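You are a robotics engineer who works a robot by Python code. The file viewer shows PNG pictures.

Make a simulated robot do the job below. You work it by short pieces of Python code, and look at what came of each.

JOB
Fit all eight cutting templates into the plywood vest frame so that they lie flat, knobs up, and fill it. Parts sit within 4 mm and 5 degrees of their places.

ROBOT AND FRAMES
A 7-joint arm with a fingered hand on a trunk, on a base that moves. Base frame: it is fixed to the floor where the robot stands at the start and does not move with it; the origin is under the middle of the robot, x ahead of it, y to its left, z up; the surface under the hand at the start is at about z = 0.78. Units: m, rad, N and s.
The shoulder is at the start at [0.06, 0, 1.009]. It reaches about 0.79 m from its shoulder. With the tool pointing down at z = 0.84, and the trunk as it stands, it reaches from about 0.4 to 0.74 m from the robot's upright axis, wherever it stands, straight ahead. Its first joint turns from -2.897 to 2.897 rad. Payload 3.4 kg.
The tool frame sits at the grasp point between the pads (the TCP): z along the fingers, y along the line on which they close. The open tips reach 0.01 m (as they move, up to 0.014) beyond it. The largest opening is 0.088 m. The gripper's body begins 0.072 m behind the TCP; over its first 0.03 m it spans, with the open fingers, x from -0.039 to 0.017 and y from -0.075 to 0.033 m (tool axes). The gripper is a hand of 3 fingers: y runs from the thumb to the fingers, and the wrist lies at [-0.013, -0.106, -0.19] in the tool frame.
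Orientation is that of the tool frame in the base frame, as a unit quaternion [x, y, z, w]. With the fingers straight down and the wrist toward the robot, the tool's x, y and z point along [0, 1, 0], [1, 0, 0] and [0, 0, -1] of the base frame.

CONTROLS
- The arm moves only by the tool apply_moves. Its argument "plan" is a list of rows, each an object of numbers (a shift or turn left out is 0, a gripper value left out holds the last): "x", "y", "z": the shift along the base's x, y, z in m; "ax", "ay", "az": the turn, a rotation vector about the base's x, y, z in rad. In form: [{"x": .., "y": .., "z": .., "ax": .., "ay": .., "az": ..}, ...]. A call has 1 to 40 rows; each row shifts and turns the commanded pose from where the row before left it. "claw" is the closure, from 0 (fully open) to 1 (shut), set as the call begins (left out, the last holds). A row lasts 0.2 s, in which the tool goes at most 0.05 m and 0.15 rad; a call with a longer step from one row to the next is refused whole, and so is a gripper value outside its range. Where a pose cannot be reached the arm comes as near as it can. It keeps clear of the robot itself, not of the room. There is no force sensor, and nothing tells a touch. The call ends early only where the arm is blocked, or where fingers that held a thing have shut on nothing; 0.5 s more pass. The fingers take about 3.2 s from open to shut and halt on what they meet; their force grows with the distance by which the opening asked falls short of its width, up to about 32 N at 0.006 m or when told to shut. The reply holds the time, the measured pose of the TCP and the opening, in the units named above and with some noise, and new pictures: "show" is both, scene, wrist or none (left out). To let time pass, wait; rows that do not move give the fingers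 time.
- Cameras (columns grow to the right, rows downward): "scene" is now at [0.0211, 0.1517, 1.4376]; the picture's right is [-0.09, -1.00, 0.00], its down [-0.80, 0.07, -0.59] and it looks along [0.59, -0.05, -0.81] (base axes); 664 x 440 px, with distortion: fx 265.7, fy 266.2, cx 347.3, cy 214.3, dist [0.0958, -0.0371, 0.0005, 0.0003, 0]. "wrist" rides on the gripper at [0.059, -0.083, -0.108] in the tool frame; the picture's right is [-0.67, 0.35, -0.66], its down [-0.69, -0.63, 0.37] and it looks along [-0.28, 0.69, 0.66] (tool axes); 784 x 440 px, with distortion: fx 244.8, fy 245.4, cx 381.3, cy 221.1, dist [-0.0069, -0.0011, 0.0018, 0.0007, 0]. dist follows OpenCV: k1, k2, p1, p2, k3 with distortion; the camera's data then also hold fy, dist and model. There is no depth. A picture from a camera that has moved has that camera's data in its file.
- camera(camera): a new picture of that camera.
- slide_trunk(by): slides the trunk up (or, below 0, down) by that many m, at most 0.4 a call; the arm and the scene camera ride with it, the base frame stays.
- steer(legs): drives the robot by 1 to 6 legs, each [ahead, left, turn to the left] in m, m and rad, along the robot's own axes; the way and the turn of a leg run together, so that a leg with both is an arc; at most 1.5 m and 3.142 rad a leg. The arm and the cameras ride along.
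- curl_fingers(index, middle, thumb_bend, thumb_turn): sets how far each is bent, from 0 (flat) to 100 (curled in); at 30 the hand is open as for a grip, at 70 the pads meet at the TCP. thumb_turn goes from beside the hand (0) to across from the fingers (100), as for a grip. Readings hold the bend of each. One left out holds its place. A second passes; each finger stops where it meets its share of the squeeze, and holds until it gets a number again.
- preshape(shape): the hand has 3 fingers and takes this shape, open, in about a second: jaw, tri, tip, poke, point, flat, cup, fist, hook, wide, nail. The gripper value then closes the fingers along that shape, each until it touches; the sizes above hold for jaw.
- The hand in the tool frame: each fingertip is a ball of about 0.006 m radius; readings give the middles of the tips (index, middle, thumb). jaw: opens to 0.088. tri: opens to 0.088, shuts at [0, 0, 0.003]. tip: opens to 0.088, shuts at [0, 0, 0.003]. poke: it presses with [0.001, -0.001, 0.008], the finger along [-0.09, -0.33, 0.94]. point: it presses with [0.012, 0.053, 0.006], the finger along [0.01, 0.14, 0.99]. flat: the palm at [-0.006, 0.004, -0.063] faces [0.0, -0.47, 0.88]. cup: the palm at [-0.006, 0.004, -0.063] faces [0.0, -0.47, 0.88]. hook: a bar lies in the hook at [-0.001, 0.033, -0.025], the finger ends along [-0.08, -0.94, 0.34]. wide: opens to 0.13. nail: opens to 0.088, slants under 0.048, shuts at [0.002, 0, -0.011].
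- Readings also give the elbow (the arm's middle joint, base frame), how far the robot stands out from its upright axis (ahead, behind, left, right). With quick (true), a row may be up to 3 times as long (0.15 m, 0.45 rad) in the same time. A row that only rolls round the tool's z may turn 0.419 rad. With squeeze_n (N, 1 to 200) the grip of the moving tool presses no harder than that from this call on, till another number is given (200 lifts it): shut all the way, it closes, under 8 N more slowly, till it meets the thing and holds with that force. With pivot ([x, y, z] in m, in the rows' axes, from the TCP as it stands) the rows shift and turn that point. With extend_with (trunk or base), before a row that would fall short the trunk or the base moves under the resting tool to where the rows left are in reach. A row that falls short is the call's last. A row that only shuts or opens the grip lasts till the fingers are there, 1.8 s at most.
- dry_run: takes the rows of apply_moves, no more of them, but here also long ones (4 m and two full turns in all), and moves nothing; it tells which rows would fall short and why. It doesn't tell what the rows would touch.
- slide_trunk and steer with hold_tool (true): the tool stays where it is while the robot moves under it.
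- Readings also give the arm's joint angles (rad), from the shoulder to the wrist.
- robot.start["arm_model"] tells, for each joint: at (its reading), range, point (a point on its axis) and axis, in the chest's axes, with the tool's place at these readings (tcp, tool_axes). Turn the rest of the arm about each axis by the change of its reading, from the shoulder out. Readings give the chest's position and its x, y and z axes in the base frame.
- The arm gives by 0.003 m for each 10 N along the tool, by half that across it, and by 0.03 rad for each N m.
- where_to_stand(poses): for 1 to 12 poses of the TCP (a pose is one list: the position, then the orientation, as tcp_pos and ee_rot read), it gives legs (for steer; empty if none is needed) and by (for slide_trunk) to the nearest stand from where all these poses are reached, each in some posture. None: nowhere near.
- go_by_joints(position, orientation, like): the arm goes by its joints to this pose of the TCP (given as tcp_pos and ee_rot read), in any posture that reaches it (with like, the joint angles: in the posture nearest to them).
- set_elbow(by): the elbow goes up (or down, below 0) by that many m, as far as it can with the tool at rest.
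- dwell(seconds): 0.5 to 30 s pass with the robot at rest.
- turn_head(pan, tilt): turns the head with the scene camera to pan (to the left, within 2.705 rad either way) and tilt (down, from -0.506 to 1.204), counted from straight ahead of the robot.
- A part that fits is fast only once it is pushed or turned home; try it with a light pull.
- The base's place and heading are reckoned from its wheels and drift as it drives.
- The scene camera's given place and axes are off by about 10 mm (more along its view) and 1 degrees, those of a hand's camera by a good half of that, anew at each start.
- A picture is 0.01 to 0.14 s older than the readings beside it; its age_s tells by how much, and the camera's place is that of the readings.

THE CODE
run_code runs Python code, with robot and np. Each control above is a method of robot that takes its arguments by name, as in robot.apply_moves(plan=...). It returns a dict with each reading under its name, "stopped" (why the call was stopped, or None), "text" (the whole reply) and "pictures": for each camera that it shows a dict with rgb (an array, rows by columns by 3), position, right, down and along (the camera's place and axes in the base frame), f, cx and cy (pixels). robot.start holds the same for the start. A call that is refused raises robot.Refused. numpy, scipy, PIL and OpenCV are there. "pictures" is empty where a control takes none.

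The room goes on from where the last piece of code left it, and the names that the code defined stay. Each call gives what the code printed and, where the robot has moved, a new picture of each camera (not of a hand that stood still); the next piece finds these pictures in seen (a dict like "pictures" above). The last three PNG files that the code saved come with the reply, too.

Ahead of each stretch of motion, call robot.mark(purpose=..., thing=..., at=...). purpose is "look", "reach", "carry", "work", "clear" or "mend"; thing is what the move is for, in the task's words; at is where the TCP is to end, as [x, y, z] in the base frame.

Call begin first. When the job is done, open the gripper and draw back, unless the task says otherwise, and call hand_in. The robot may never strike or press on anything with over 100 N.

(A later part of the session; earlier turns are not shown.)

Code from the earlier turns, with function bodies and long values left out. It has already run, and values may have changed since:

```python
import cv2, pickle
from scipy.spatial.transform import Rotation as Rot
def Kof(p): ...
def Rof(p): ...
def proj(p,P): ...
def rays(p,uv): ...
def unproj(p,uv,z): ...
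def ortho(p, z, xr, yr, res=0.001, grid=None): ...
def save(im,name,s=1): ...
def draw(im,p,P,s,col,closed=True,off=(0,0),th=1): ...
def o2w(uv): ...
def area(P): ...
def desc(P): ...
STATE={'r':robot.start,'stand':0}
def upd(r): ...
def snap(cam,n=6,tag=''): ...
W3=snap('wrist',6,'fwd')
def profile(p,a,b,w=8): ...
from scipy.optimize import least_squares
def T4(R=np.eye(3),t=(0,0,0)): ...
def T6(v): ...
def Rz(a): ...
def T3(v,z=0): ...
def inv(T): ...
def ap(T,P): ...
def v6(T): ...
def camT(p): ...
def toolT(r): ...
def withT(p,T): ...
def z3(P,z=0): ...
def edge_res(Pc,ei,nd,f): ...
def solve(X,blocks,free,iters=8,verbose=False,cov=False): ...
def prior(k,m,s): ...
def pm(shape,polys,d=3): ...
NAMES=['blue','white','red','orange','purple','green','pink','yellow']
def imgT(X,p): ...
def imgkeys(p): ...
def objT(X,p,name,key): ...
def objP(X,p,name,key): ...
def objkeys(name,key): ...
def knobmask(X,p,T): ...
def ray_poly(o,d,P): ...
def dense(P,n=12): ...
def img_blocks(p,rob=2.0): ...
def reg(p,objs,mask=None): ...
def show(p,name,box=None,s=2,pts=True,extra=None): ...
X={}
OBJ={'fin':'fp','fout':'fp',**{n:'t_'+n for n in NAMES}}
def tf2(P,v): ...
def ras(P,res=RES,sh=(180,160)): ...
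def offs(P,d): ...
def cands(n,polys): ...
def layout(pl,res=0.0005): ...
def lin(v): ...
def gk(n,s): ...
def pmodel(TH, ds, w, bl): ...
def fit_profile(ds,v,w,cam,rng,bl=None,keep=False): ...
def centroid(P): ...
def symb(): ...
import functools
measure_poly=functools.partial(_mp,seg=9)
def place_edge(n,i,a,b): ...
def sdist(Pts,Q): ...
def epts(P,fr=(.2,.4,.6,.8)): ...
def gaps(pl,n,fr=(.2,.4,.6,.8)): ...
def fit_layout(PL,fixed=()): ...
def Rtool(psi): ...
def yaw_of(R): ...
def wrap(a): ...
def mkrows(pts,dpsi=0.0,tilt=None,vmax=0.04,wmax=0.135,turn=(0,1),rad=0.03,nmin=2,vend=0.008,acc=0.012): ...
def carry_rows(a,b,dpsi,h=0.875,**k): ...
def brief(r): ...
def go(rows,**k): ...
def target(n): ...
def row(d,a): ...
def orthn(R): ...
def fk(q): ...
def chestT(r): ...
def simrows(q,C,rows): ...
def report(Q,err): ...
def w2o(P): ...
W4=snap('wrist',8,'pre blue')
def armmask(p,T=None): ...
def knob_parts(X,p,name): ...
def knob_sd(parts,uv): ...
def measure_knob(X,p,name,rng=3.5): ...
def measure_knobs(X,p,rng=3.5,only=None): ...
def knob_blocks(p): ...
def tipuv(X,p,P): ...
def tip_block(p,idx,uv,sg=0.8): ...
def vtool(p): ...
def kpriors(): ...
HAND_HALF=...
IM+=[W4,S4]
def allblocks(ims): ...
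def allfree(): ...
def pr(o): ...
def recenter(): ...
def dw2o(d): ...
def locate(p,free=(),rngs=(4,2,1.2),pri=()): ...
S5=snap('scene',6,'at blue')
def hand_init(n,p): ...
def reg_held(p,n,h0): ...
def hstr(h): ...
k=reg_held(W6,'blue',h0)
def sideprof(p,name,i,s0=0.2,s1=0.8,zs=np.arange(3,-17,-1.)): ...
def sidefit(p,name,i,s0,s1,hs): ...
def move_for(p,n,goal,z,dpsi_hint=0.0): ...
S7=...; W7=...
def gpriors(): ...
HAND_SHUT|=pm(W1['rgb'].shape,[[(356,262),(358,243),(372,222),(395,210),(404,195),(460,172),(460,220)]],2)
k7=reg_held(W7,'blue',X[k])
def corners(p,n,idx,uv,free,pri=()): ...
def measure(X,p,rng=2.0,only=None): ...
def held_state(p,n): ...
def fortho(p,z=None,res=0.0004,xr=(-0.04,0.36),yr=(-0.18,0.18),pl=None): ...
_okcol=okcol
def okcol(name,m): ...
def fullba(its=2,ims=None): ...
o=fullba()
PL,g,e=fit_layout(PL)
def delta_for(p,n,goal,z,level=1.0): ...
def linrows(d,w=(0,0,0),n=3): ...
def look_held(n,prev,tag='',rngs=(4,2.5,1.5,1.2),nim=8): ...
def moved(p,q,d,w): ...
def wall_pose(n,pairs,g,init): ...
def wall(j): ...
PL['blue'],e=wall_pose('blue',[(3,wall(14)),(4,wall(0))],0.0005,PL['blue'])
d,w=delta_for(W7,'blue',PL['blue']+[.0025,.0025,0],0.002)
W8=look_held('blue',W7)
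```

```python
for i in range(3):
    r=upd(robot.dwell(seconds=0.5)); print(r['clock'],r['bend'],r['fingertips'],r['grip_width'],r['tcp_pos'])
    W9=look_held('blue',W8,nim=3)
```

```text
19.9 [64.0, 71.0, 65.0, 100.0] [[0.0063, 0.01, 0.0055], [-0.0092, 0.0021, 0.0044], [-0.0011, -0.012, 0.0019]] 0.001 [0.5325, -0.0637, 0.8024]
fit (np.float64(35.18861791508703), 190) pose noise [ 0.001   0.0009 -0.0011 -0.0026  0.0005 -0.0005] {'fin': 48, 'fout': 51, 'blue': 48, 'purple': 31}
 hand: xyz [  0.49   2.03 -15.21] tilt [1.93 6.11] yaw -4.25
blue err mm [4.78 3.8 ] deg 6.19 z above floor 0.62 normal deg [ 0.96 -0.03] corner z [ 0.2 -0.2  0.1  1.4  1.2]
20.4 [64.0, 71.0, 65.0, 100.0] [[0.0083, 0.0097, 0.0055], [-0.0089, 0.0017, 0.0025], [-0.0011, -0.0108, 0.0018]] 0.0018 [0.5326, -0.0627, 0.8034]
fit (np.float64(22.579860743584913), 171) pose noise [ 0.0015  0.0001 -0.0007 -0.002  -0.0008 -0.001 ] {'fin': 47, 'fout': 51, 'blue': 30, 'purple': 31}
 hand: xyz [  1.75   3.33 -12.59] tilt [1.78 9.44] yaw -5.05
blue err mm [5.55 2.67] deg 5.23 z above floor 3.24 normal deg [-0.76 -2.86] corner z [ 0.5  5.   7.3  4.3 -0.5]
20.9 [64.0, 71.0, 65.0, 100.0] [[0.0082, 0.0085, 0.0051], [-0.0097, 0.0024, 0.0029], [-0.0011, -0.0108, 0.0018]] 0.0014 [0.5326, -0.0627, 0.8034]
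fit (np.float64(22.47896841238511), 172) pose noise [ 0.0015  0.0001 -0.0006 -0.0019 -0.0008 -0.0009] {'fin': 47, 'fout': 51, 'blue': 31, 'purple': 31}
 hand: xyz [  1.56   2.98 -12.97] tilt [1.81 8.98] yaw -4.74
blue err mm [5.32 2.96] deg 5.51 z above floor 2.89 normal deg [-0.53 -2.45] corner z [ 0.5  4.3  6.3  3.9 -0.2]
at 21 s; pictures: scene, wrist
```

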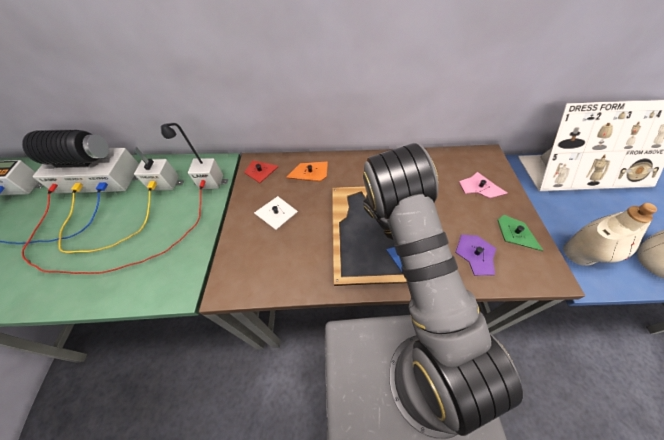

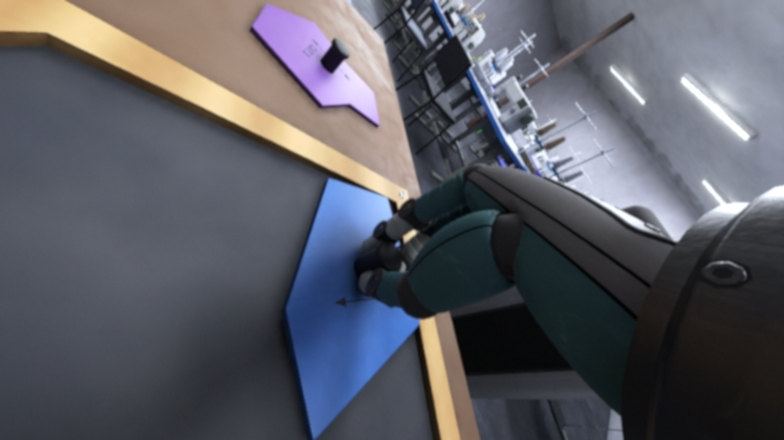

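```python
def fing(r): print(r['clock'],r['bend'],r['fingertips'],r['grip_width'],r['tcp_pos'])
r=upd(robot.apply_moves(plan=[{}],squeeze_n=4)); fing(r); W9=look_held('blue',W9,nim=3,rngs=(8,4,2,1.2))
for i in range(3):
    r=upd(robot.dwell(seconds=0.5)); fing(r)
    W9=look_held('blue',W9,nim=3)
```

```text
21.8 [64.0, 71.0, 65.0, 100.0] [[0.0057, 0.0099, 0.0052], [-0.0103, 0.0018, 0.0034], [-0.0006, -0.0127, 0.0035]] 0.002 [0.5328, -0.0644, 0.8034]
fit (np.float64(36.971160911016106), 188) pose noise [-0.      0.0008  0.0015 -0.0009 -0.0011 -0.001 ] {'fin': 47, 'fout': 51, 'blue': 48, 'purple': 30}
 hand: xyz [ -0.05   1.68 -15.3 ] tilt [2.46 6.03] yaw -3.70
blue err mm [4.73 4.09] deg 6.74 z above floor 0.43 normal deg [0.61 0.34] corner z [ 0.5 -0.2 -0.4  0.7  1.2]
22.3 [63.0, 71.0, 65.0, 100.0] [[0.0057, 0.0099, 0.0052], [-0.0102, 0.0033, 0.0037], [-0.0006, -0.0127, 0.0035]] 0.001 [0.533, -0.0643, 0.8035]
fit (np.float64(27.73018298515057), 189) pose noise [ 0.      0.0008  0.0014 -0.0008 -0.0009 -0.0009] {'fin': 48, 'fout': 51, 'blue': 47, 'purple': 31}
 hand: xyz [ -0.37   1.76 -15.59] tilt [2.72 6.36] yaw -3.37
blue err mm [5.09 4.41] deg 7.10 z above floor 0.17 normal deg [0.19 0.19] corner z [ 0.3 -0.1 -0.2  0.2  0.5]
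22.8 [63.0, 71.0, 65.0, 100.0] [[0.0057, 0.0099, 0.0052], [-0.0102, 0.0033, 0.0037], [-0.0006, -0.0127, 0.0035]] 0.001 [0.533, -0.0643, 0.8034]
fit (np.float64(32.895737471819665), 189) pose noise [-0.      0.0008  0.0014 -0.001  -0.001  -0.001 ] {'fin': 48, 'fout': 51, 'blue': 48, 'purple': 30}
 hand: xyz [ -0.44   1.77 -15.6 ] tilt [2.77 6.37] yaw -3.20
blue err mm [5.17 4.49] deg 7.27 z above floor 0.11 normal deg [0.13 0.19] corner z [ 0.2 -0.1 -0.2  0.1  0.4]
23.3 [63.0, 71.0, 65.0, 100.0] [[0.0057, 0.0099, 0.0052], [-0.0102, 0.0033, 0.0037], [-0.0006, -0.0127, 0.0035]] 0.001 [0.533, -0.0642, 0.8034]
fit (np.float64(31.892968656153617), 190) pose noise [-0.      0.0008  0.0015 -0.0009 -0.001  -0.0009] {'fin': 48, 'fout': 51, 'blue': 48, 'purple': 31}
 hand: xyz [ -0.46   1.76 -15.62] tilt [2.81 6.4 ] yaw -3.15
blue err mm [5.16 4.55] deg 7.34 z above floor 0.08 normal deg [0.09 0.2 ] corner z [ 0.2 -0.1 -0.2  0.   0.4]
at 23 s; pictures: scene, wrist
```

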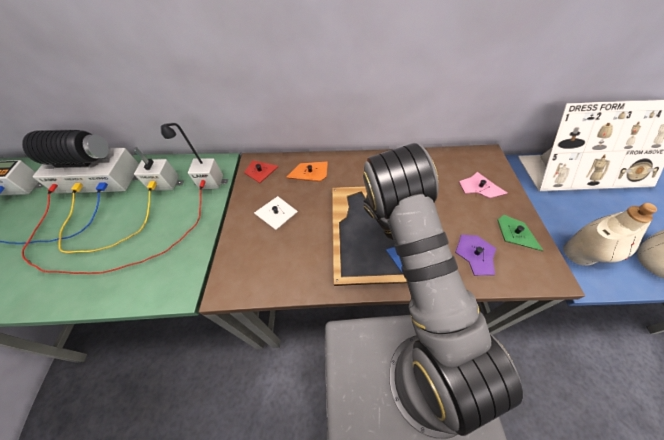

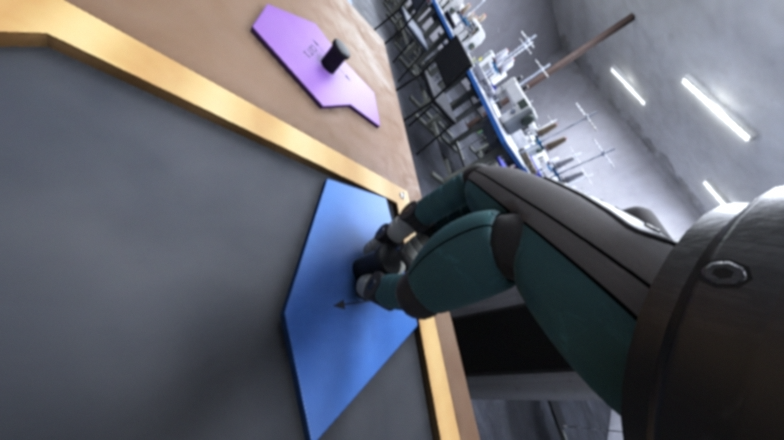

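```python
d,w=delta_for(W9,'blue',PL['blue']+[-.0003,-.0003,0],0.0002,level=0); print(d,np.degrees(w))
r=go(linrows(d,w,4))
W10=look_held('blue',W9); moved(W9,W10,d,w)
show(W10,'a.png',(180,80,500,440),3)
```

```text
[-0.0054 -0.0046  0.0001] [ 0.      0.     -7.3361]
{'clock': 24.8, 'tcp_pos': [0.5272, -0.0688, 0.8044], 'ee_rot': [0.928, -0.368, -0.042, 0.046], 'grip_width': 0.001, 'bend': [64.0, 71.0, 66.0, 100.0], 'fingertips': [[0.0061, 0.0093, 0.0046], [-0.0102, 0.0033, 0.0037], [-0.002, -0.0143, 0.0037]], 'joint angles': [-0.267, 0.906, -0.232, 1.81, -0.318, 1.075, 2.621], 'elbow': [0.4436, 0.0547, 1.2435], 'robot x, y, heading': [0.1667, -0.0006, 0.004], 'chest position': [0.1648, 0.0022, 1.1088]} yaw -133.26
fit (np.float64(33.138316671758815), 190) pose noise [ 0.0005  0.      0.0006 -0.002  -0.0007 -0.0008] {'fin': 45, 'fout': 56, 'blue': 48, 'purple': 29}
 hand: xyz [ -0.66   0.97 -16.05] tilt [1.14 5.68] yaw -2.75
blue err mm [-0.24 -0.4 ] deg 0.29 z above floor 0.54 normal deg [ 1.71 -0.34] corner z [-0.3 -0.9 -0.3  2.   1.4]
 asked [-5.43 -4.65  0.12] [ 0.    0.   -7.34] got [-4.92 -5.4   0.87] [-0.03 -0.13 -7.37] read [-5.8 -4.6  1. ]
at 25 s; pictures: scene, wrist, a.png
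```

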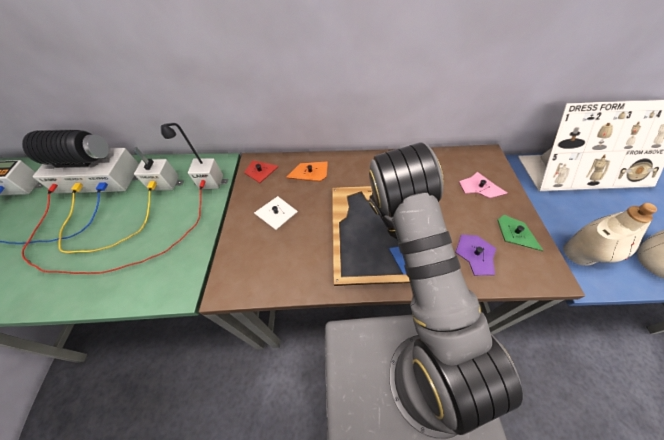

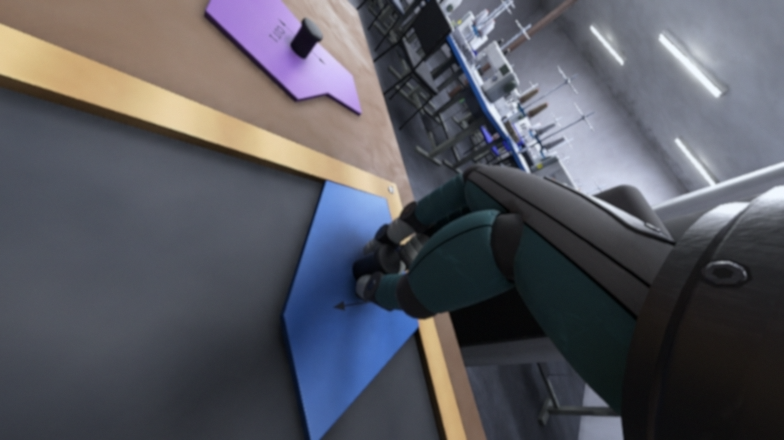

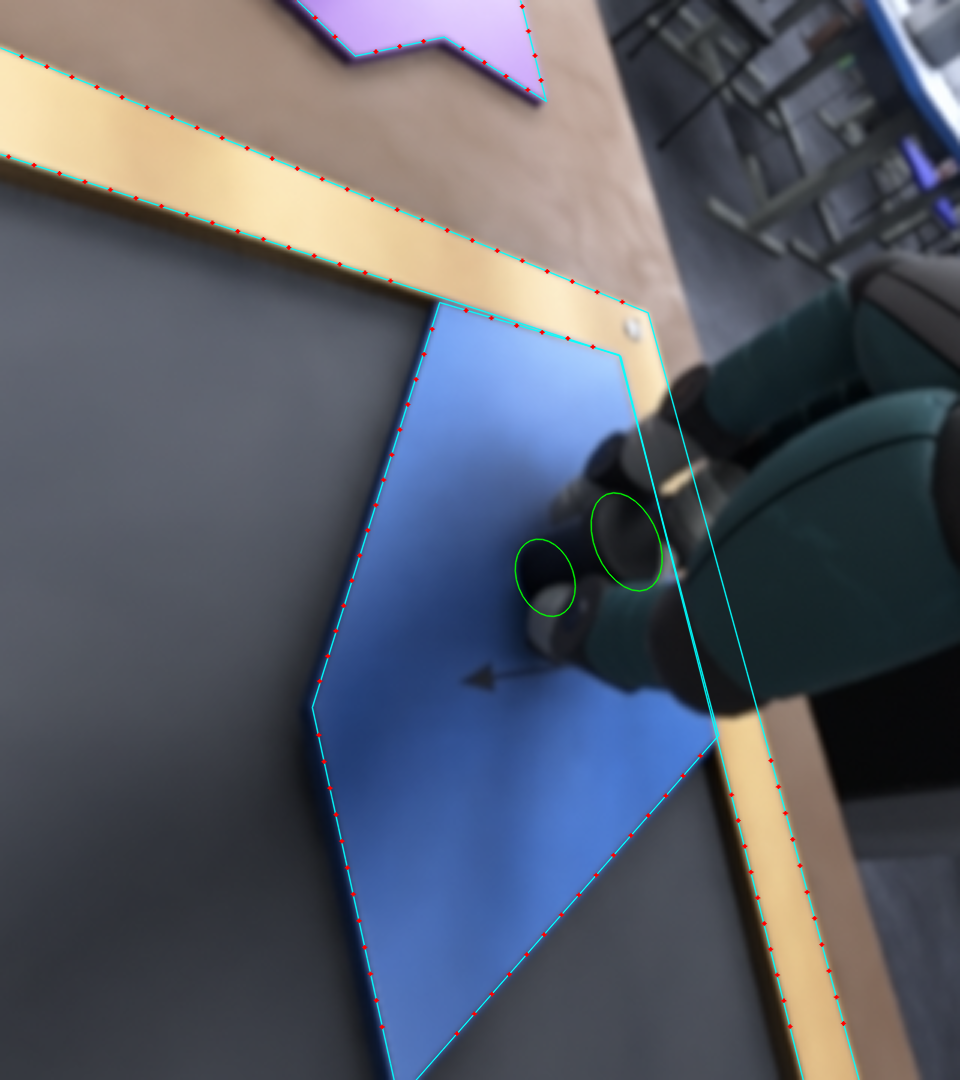

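```python
HAND_ANY=HAND_HALF|HAND_SHUT
def look(tag='',free=(),rngs=(4,2.5,1.5,1.2),nim=8,mask=None):
    p=snap('wrist',nim,tag); reg(p,OBJ,HAND_ANY if mask is None else mask)
    c=locate(p,list(free),rngs,[prior(k,X[k],[.004,.004,.08]) for k in free]); print('fit',c,'pose noise',X['n%d'%p['id']],{a:len(b) for a,b in p['M'].items()})
    return p
def placed_state():
    for n in NAMES:
        if OBJ[n].startswith('p_'):
            v=inframe(n); print('  ',n,'err mm',((v[:2]-PL[n][:2])*1000).round(2),'deg %.2f'%np.degrees(wrap(v[2]-PL[n][2])))
def inframe(n):
    T=inv(T3(X['fp']))@T3(X[OBJ[n]]); return np.r_[T[:2,3],np.arctan2(T[1,0],T[0,0])]
def set_placed(n,p):
    To=objT(X,p,n,p['objs'][n]); k='p_%s_%d'%(n,p['id']); X[k]=np.r_[To[:2,3],np.arctan2(To[1,0],To[0,0])]; OBJ[n]=k; return k
robot.mark(purpose='clear',thing='blue cutting template',at=[0.527,-0.069,0.86])
r=go([{}],claw=0.66)
kp=set_placed('blue',W10); W11=look('released blue',[kp]); placed_state()
show(W11,'a.png',(180,80,500,440),3)
```

```text
{'clock': 26.5, 'tcp_pos': [0.527, -0.0692, 0.8042], 'ee_rot': [0.928, -0.367, -0.042, 0.046], 'grip_width': 0.032, 'bend': [55.0, 57.0, 53.0, 100.0], 'fingertips': [[0.0049, 0.0209, 0.0042], [-0.009, 0.0216, 0.0028], [0.0, -0.0227, 0.0013]], 'joint angles': [-0.269, 0.908, -0.234, 1.81, -0.318, 1.075, 2.621], 'elbow': [0.4436, 0.0547, 1.2435], 'robot x, y, heading': [0.1667, -0.0006, 0.004], 'chest position': [0.1648, 0.002, 1.1087]} yaw -133.16
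fit (np.float64(38.941434350561465), 188) pose noise [ 0.0004  0.      0.0001 -0.0027 -0.0002 -0.0007] {'fin': 50, 'fout': 55, 'blue': 45, 'purple': 29}
   blue err mm [1.38 0.36] deg 0.58
at 27 s; pictures: scene, wrist, a.png
```

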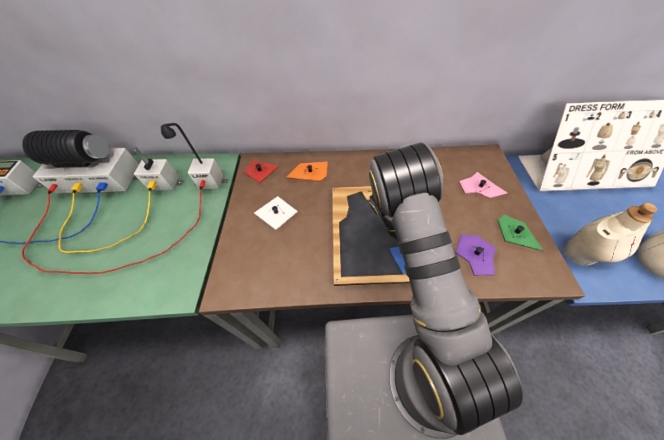

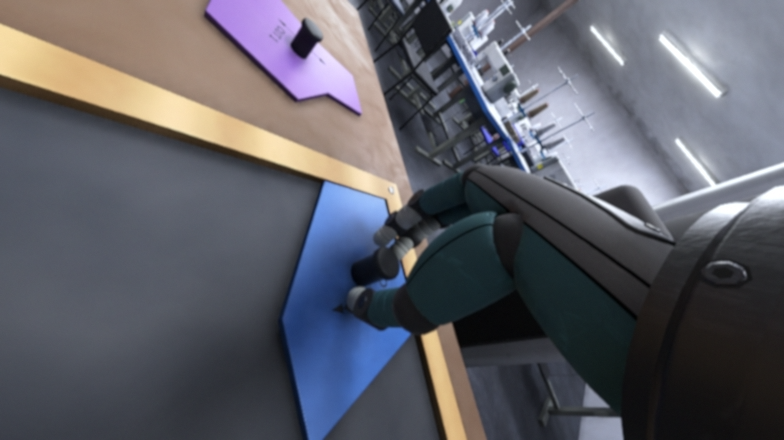

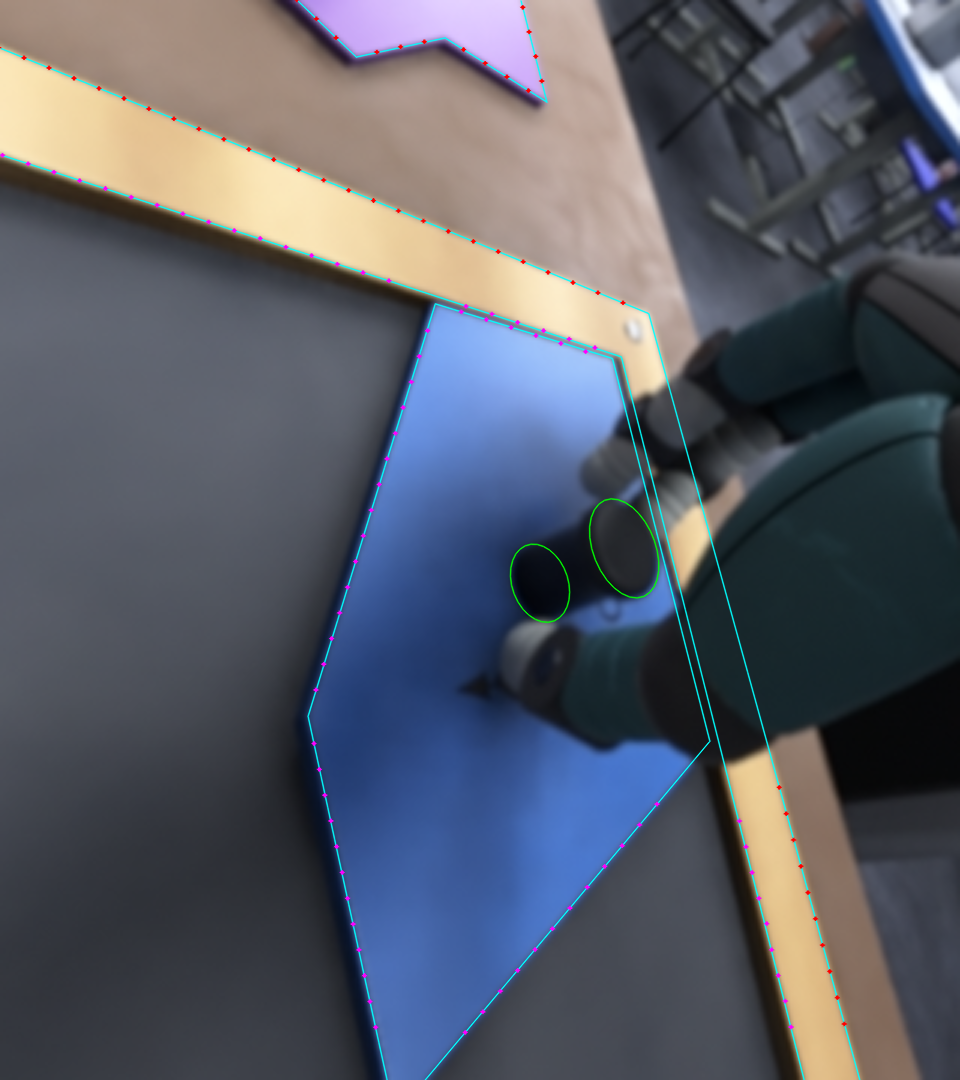

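```python
s1=open('lib1.py').read()
a=s1.index('def measure_poly'); b=s1.index('def edge_res')
f=s1[a:b].replace("""                if g*sc<w+(5.5 if cam=='wrist' else 3.5): kind='gap'; w=max(g*sc,0.2)
""","""                g,dz=g
                if g<0.04:
                    band=(proj(q,X[m]+no*g+[0,0,dz])[0]-u[m])@n
                    if band<0.3 and dz>0.0005: continue
                    if band<w+2: kind='gap'; w=max(band,0.2)
                    elif band<w+(6 if cam=='wrist' else 4): continue
""")
exec(f); _mp=measure_poly; measure_poly=functools.partial(_mp,seg=9)
s2=open('lib2.py').read()
a=s2.index('def measure('); b=s2.index('def img_blocks')
f=s2[a:b].replace("def measure(","def _measure(").replace("return max(gs[1],0.0002)","""mid=Xs[len(Xs)//2]; step=X['hf'][0]-X['h0'][0]-X['th'][0]
                dz=-step if name=='fin' else (step if abs(ray_poly(mid,no,inn['fin'])-gs[1])<1e-9 else 0)
                return max(gs[1],0.0001),dz""")
exec(f)
print(locate(W11,[kp],(1.5,1.2))); placed_state()
def edge_gaps(n,v=None):
    pl={m:inframe(m) for m in NAMES if OBJ[m].startswith('p_') and m!=n}; pl[n]=inframe(n) if v is None else v
    G=(gaps(pl,n,(.03,.97))*1000).reshape(-1,2)
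    print('  gaps',n,{i:tuple(float(x) for x in g.round(1)) for i,g in enumerate(G) if g.max()<9})
edge_gaps('blue')
V=vtool(W11); To=objT(X,W11,'blue',kp); print(ap(inv(V)@To,[[0,0,.0045],[0,0,.012],[0,0,.028]]),ap(inv(vtool(W10))@objT(X,W10,'blue',W10['objs']['blue']),[[0,0,.012]]))
show(W11,'a.png',(260,140,460,400),4.5,pts=False)
```

```text
(np.float64(19.68429935528575), 184)
   blue err mm [1.21 0.12] deg 0.58
  gaps blue {3: (1.4, 2.3), 4: (0.2, 0.7)}
[[ 0.0013 -0.0019  0.0117]
 [ 0.001  -0.001   0.0042]
 [ 0.0002  0.0008 -0.0117]] [[0.0007 0.0005 0.0041]]
at 27 s; pictures: a.png
```

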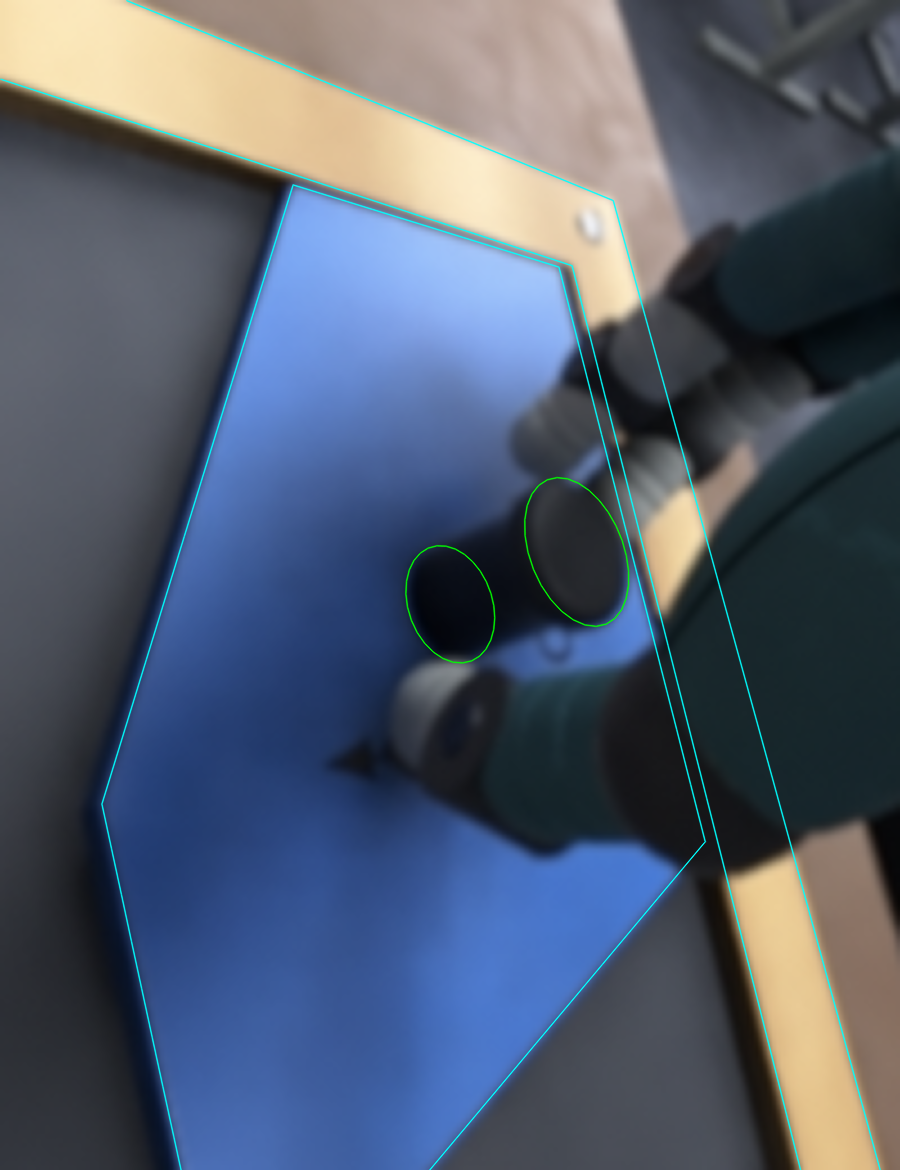

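```python
robot.mark(purpose='work',thing='blue cutting template',at=[0.523,-0.080,0.804])
rows=linrows([-.0007,-.009,0],n=2)+linrows([-.0029,-.002,0],n=2)
r=go(rows)
kp=set_placed('blue',W11); W12=look('nudged blue',[kp]); placed_state(); edge_gaps('blue'); moved(W11,W12,[-.0036,-.011,0],[0,0,0])
show(W12,'a.png',(240,140,460,420),4,pts=False)
```

```text
{'clock': 27.9, 'tcp_pos': [0.524, -0.0779, 0.8037], 'ee_rot': [0.928, -0.368, -0.043, 0.045], 'grip_width': 0.0296, 'bend': [55.0, 57.0, 56.0, 100.0], 'fingertips': [[0.0049, 0.0209, 0.0042], [-0.009, 0.0216, 0.0028], [0.0, -0.0239, 0.0037]], 'joint angles': [-0.255, 0.899, -0.246, 1.831, -0.326, 1.054, 2.608], 'elbow': [0.4463, 0.05, 1.2461], 'robot x, y, heading': [0.1667, -0.0005, 0.004], 'chest position': [0.1649, 0.0022, 1.1088]} yaw -133.26
fit (np.float64(23.816488914095473), 185) pose noise [ 0.0011 -0.0002 -0.0011 -0.0018 -0.0007 -0.0027] {'fin': 49, 'fout': 54, 'blue': 42, 'purple': 31}
   blue err mm [-0.24 -0.42] deg 0.00
  gaps blue {3: (0.3, 0.3), 4: (0.1, 0.1)}
 asked [ -3.6 -11.    0. ] [0. 0. 0.] got [ -3.16 -10.19   0.63] [ 0.05 -0.1   0.01] read [-3.  -8.7 -0.5]
at 28 s; pictures: scene, wrist, a.png
```

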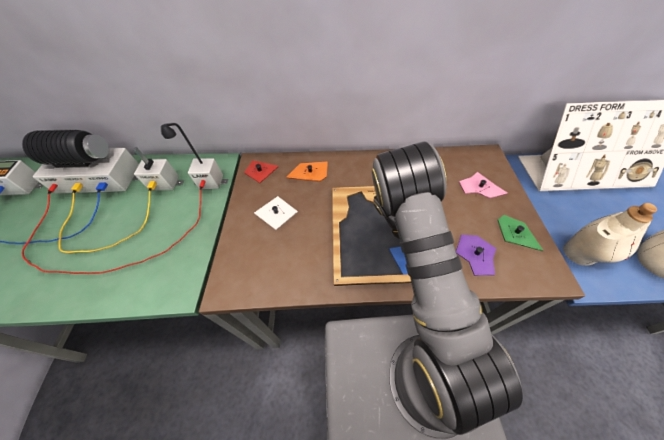

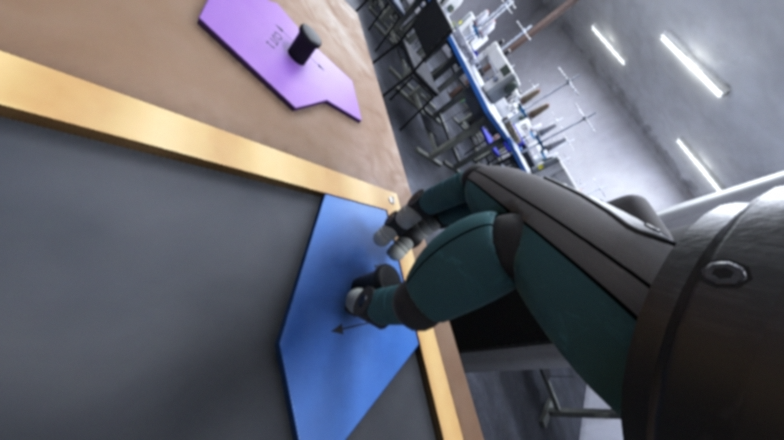

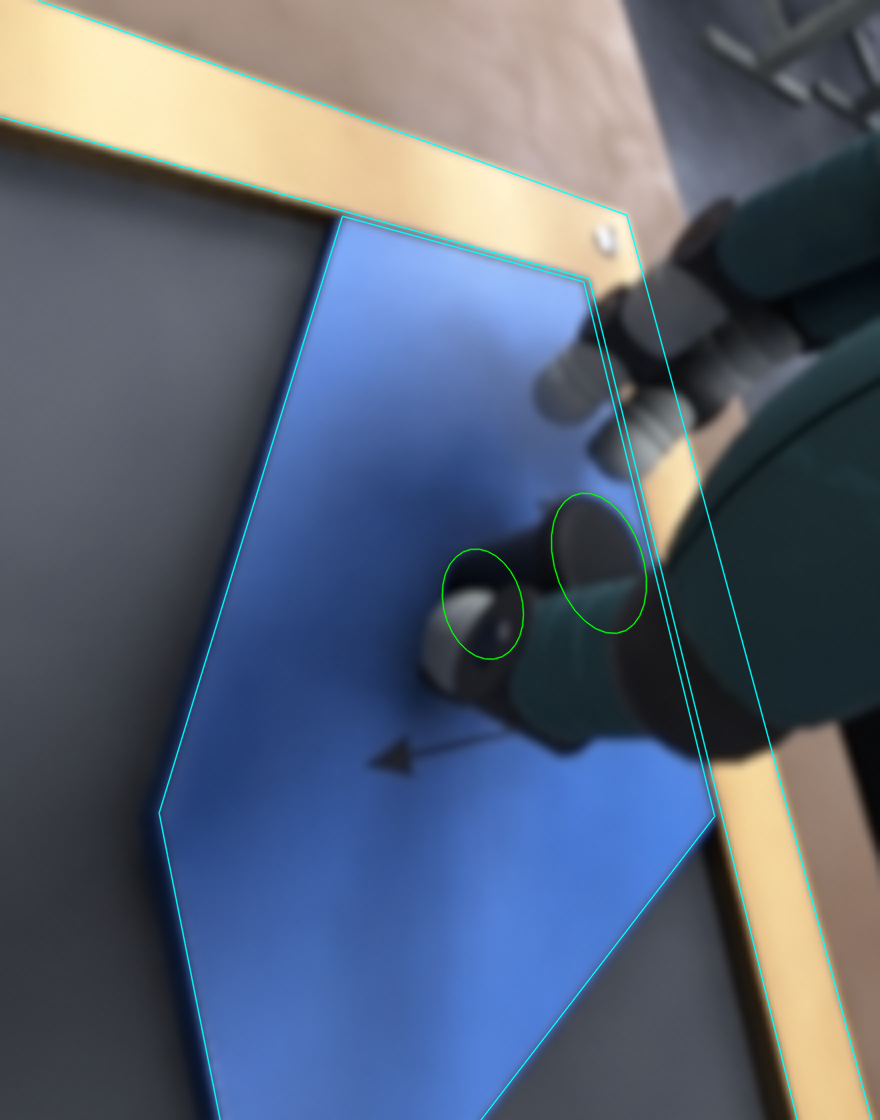

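```python
IM+=[W8,W12]
def tilt_fix(r):
    R=toolT(r)[:3,:3]; return Rot.from_matrix(Rtool(yaw_of(R))@R.T).as_rotvec()
r=STATE['r']; cur=np.array(r['tcp_pos']); psi=np.degrees(yaw_of(toolT(r)[:3,:3])); C=chestT(r)
a=w2o(np.r_[X['t_purple'][:2],X['zt'][0]+0.018]); b=w2o(np.r_[target('purple')[:2,3],X['zt'][0]+0.024])
rot=np.degrees(PL['purple'][2]+X['fp'][2]); print(a,b,rot)
def merge(rows,k):
    out=[]
    for i in range(0,len(rows),k):
        R=Rot.identity();d=np.zeros(3)
        for rw in rows[i:i+k]: R=Rot.from_rotvec([rw.get(c,0) for c in('ax','ay','az')])*R; d+=[rw.get(c,0) for c in 'xyz']
        out+=linrows(d,R.as_rotvec(),1)
    return out
def dry(rows): return robot.dry_run(plan=merge(rows,int(np.ceil(len(rows)/40))))['text'].split('\n')[0]
for p0 in (-140,-155,-170):
  for h in (0.86,0.93):
    r1=mkrows([cur,cur+[0,0,.06],a+[0,0,.065],a],np.radians(p0-psi),tilt_fix(r),turn=(.15,.8))
    r2=carry_rows(a,b,np.radians(rot),h=h)
    Q,e,W=simrows(r['joint angles'],C,r1); print(p0,h); report(Q,e); report(*simrows(Q[-1],C,r2)[:2]); print(dry(r1+r2))
```

```text
[ 0.5404 -0.2658  0.7991] [0.7332 0.0624 0.8051] 199.7592638587587
-140 0.86
 end [ 0.23  0.99 -0.29  1.6  -0.42  0.92  2.33] margin [2.61 1.07 2.24 0.67 2.44 0.87 0.39] min|q6| 0.92 maxstep 0.10 err 0.0000 n 12
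 end [ 0.63  1.26  0.81  1.41 -3.4  -0.49  1.96] margin [ 2.11  0.8   1.73  0.4  -0.55  1.05  0.31] min|q6| 0.02 maxstep 0.25 err 0.0000 n 33
every row is in reach
-140 0.93
 end [ 0.23  0.99 -0.29  1.6  -0.42  0.92  2.33] margin [2.61 1.07 2.24 0.67 2.44 0.87 0.39] min|q6| 0.92 maxstep 0.10 err 0.0000 n 12
 end [ 0.77  1.45  1.09  1.41 -0.83  0.6  -0.84] margin [1.88 0.61 1.37 0.37 1.47 0.99 0.67] min|q6| 0.07 maxstep 0.28 err 0.0000 n 35
every row is in reach
-155 0.86
 end [ 0.27  1.05 -0.29  1.45 -0.28  1.09  2.42] margin [2.59 1.01 2.24 0.68 2.51 0.84 0.39] min|q6| 1.05 maxstep 0.11 err 0.0000 n 12
 end [ 0.55  1.12  0.66  1.55 -3.2  -0.24  2.09] margin [ 2.29  0.94  1.9   0.44 -0.34  0.88  0.41] min|q6| 0.02 maxstep 0.23 err 0.0000 n 33
every row is in reach
-155 0.93
 end [ 0.27  1.05 -0.29  1.45 -0.28  1.09  2.42] margin [2.59 1.01 2.24 0.68 2.51 0.84 0.39] min|q6| 1.05 maxstep 0.11 err 0.0000 n 12
 end [ 0.74  1.29  0.94  1.55 -0.94  0.35 -0.4 ] margin [2.05 0.77 1.51 0.43 1.55 0.83 0.58] min|q6| 0.11 maxstep 0.26 err 0.0000 n 35
every row is in reach
-170 0.86
 end [ 0.33  1.12 -0.28  1.31 -0.15  1.24  2.53] margin [2.53 0.94 2.24 0.68 2.52 0.7  0.39] min|q6| 1.05 maxstep 0.10 err 0.0000 n 14
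 end [ 0.42  1.    0.5   1.66 -2.9  -0.04  2.15] margin [ 2.44  0.94  2.06  0.49 -0.04  0.73  0.47] min|q6| 0.00 maxstep 0.22 err 0.0000 n 33
every row is in reach
-170 0.93
 end [ 0.33  1.12 -0.28  1.31 -0.15  1.24  2.53] margin [2.53 0.94 2.24 0.68 2.52 0.7  0.39] min|q6| 1.05 maxstep 0.10 err 0.0000 n 14
 end [ 0.5   1.04  0.6   1.66 -1.05  0.07  0.23] margin [2.22 0.94 1.76 0.49 1.62 0.68 0.47] min|q6| 0.07 maxstep 0.24 err 0.0000 n 35
every row is in reach
at 28 s; pictures: scene, wrist
```

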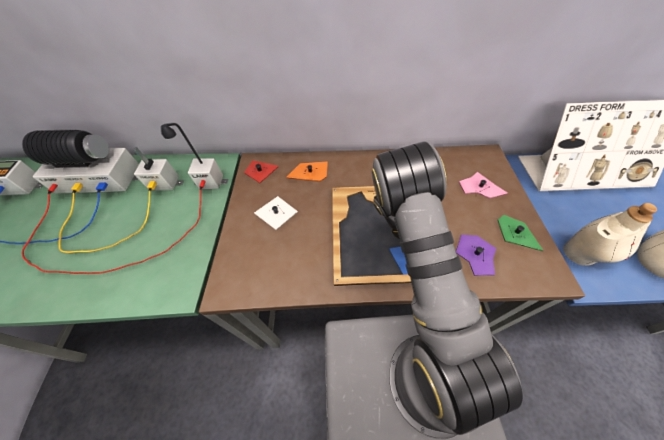

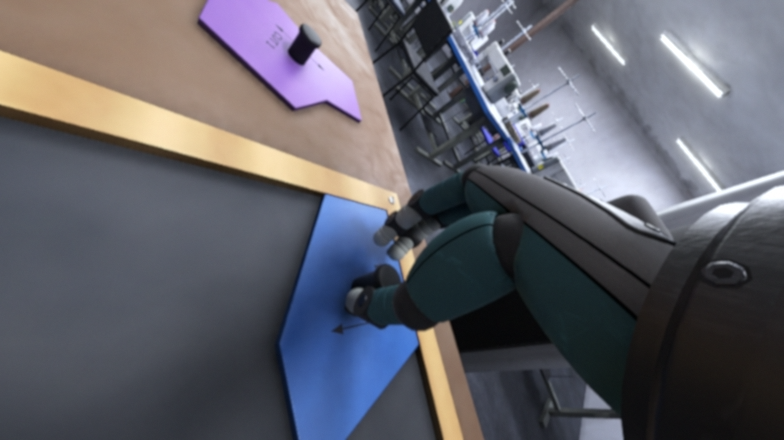

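```python
GRIP=np.array([-0.0005,0.0,0.0185])
def goto_pre(n,p0,back=(0,0,0),hz=0.04,claw=0.62,via=(),h=0.06,turn=(.2,.9)):
    r=STATE['r']; cur=np.array(r['tcp_pos']); psi=yaw_of(toolT(r)[:3,:3])
    a=w2o(np.r_[X['t_'+n][:2],X['zt'][0]+GRIP[2]]); back=np.array(back,float); c=cur+back
    rows=(linrows(back,n=1) if np.abs(back).max()>0 else [])+mkrows([c]+([c+[0,0,h]] if h else [])+list(via)+[a+[0,0,hz+.025],a+[0,0,hz]],np.radians(p0)-psi,tilt_fix(r),turn=turn)
    report(*simrows(r['joint angles'],chestT(r),rows)[:2]); t=dry(rows); print(t); assert t.startswith('every')
    robot.mark(purpose='reach',thing=n+' cutting template',at=[float(x) for x in a])
    return go(rows,claw=claw)
def scene_look(tag='',skip=()):
    p=snap('scene',6,tag); reg(p,{n:v for n,v in OBJ.items() if n not in skip},armmask(p)); print('scene',locate(p,rngs=(2,1.2)),X['n%d'%p['id']]); IM.append(p); return p
r=goto_pre('purple',-140,back=(.003,.009,.001))
W13=look('pre purple'); IM.append(W13); S13=scene_look('pre purple')
o=fullba(1,[W13,S13,W8,W12]); print(o[:2],X['ext_wrist'],X['zt'])
print(desc(X['purple']))
def knob_in_tool(p,n): return ap(inv(vtool(p)),np.r_[X['t_'+n][:2],X['zt']])
print(knob_in_tool(W13,'purple'))
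show(W13,'a.png',(0,0,640,440),2.2)
```

```text
end [ 0.21  0.87 -0.31  1.65 -0.42  0.98  2.29] margin [2.6  1.16 2.24 0.68 2.44 0.85 0.38] min|q6| 0.98 maxstep 0.10 err 0.0000 n 12
every row is in reach
{'clock': 30.8, 'tcp_pos': [0.5393, -0.2683, 0.8399], 'ee_rot': [0.907, -0.421, 0.002, -0.001], 'grip_width': 0.0337, 'bend': [55.0, 55.0, 53.0, 100.0], 'fingertips': [[0.0046, 0.0227, 0.0045], [-0.0097, 0.0227, 0.0031], [0.0, -0.0236, 0.0012]], 'joint angles': [0.155, 0.888, -0.386, 1.651, -0.351, 0.955, 2.244], 'elbow': [0.4434, -0.0471, 1.248], 'robot x, y, heading': [0.1667, -0.0006, 0.004], 'chest position': [0.1638, 0.002, 1.1091]} yaw -139.8
fit (np.float64(124.02558688369881), 97) pose noise [ 0.0006  0.      0.0013 -0.0004  0.0004  0.0005] {'fout': 2, 'purple': 42, 'green': 47}
scene (np.float64(30.138957285027402), 101) [ 0.0003 -0.0001  0.     -0.0004 -0.0005  0.    ]
(np.float64(527.0050700458496), 2998) [ 0.0023  0.0001  0.0037 -0.0046 -0.007  -0.0019] [0.7812]
<0:106.6> 44.4 <1:222.6> 42.7 <2:90.1> 57.6 <3:104.9> 49.5 <4:199.7> 40.8 <5:104.4> 61.8 <6:139.7> 47.9 <7:112.0> 70.0
[-0.0008 -0.0032  0.0585]
at 31 s; pictures: scene, wrist, a.png
```

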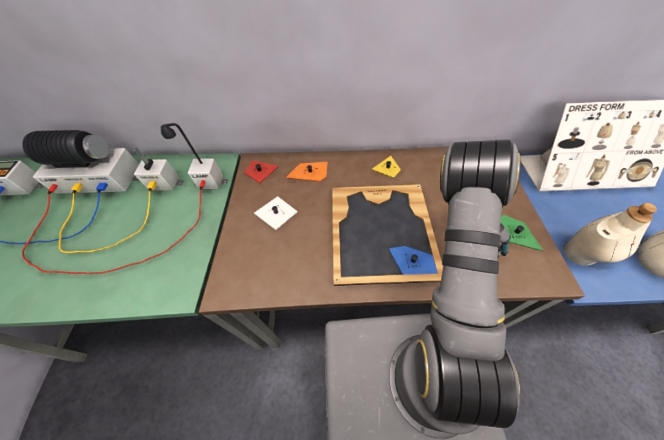

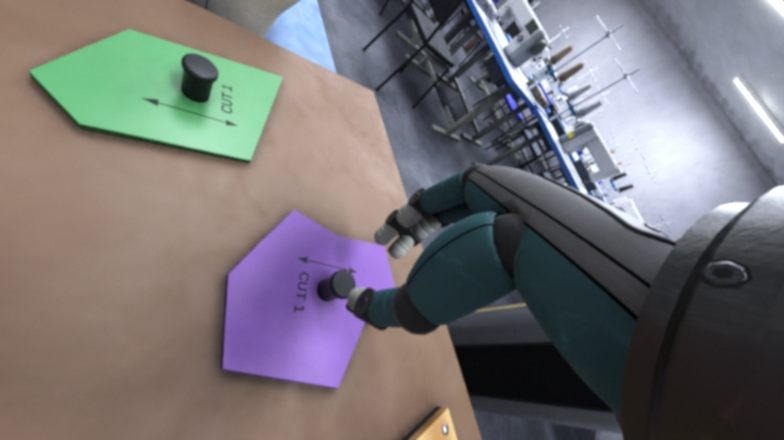

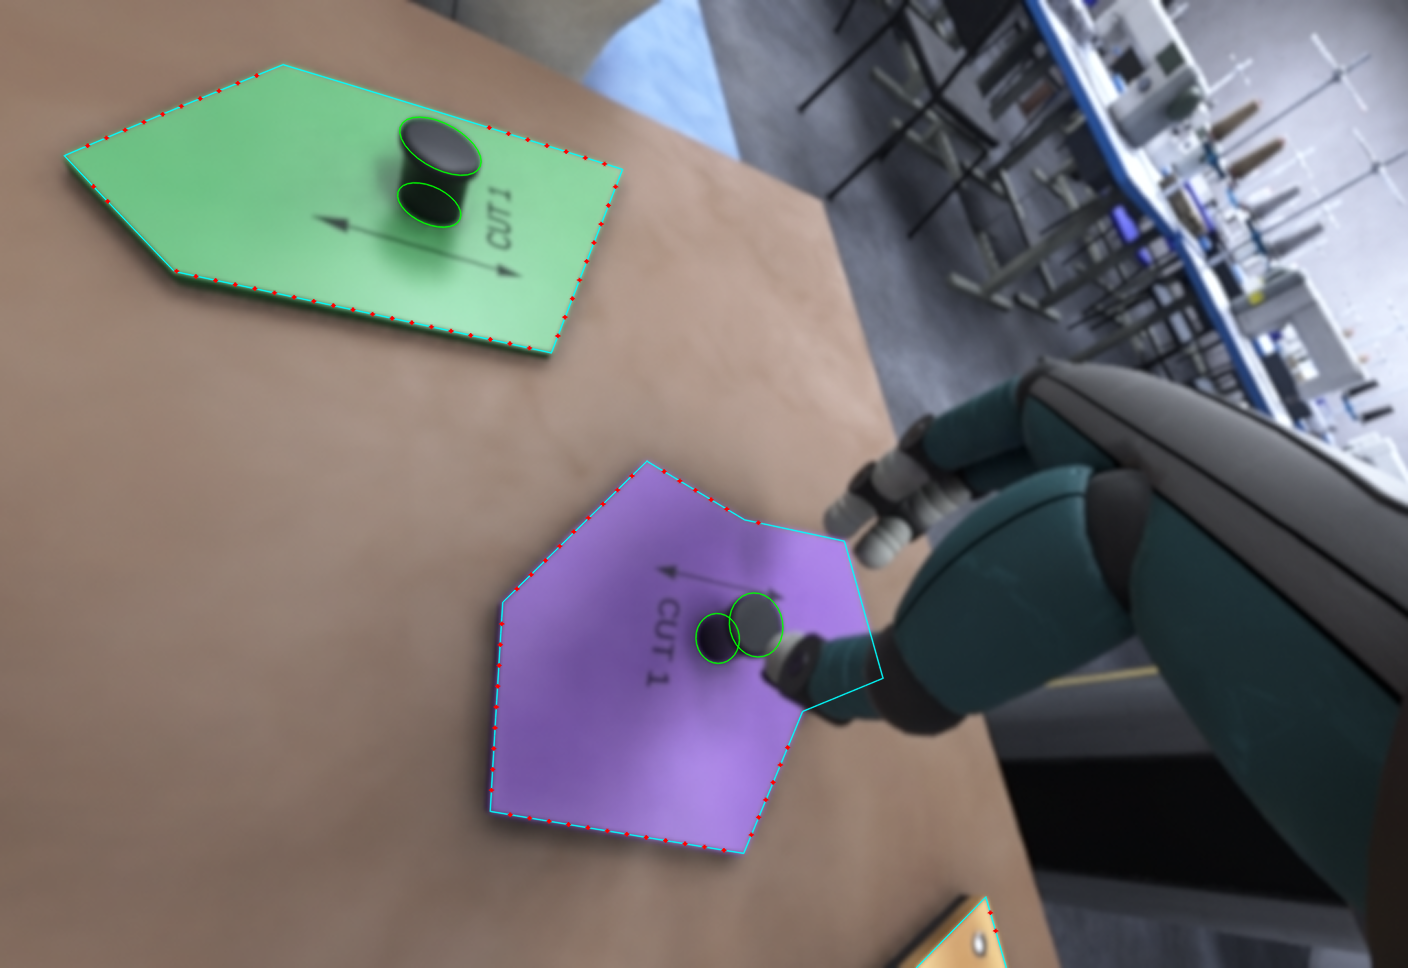

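```python
def grasp(n,p,sq=5):
    V=vtool(p); d=dw2o(V[:3,:3]@(knob_in_tool(p,n)-GRIP)); print('descend',d)
    assert np.abs(d[:2]).max()<0.02 and -0.05<d[2]<-0.025
    upd(robot.apply_moves(plan=mkrows([[0,0,0],[d[0],d[1],-0.014],d],rad=0.01,vend=0.014)))
    r=upd(robot.apply_moves(plan=[{}],claw=1.0,squeeze_n=sq)); fing(r)
    q=snap('wrist',8,'grip '+n); h0=hand_init(n,p); h0[:3]=[GRIP[1],GRIP[0],-GRIP[2]]; k=reg_held(q,n,h0)
    print(locate(q,[k]),'before',hstr(h0)); print(' hand:',hstr(X[k]))
    return q
W14=grasp('purple',W13)
show(W14,'a.png',(220,140,500,440),3.5,pts=False)
```

```text
descend [ 0.0024  0.0022 -0.04  ]
34.4 [67.0, 70.0, 62.0, 100.0] [[0.0049, 0.0085, 0.0044], [-0.0101, 0.0065, 0.0032], [0.0004, -0.0141, 0.0032]] 0.0086 [0.5411, -0.2652, 0.7997]
(np.float64(17.853085286791583), 106) before xyz [  0.   -0.5 -18.5] tilt [0. 0.] yaw 139.90
 hand: xyz [ -0.47  -0.41 -17.92] tilt [-0.15  0.02] yaw 139.99
at 34 s; pictures: scene, wrist, a.png
```

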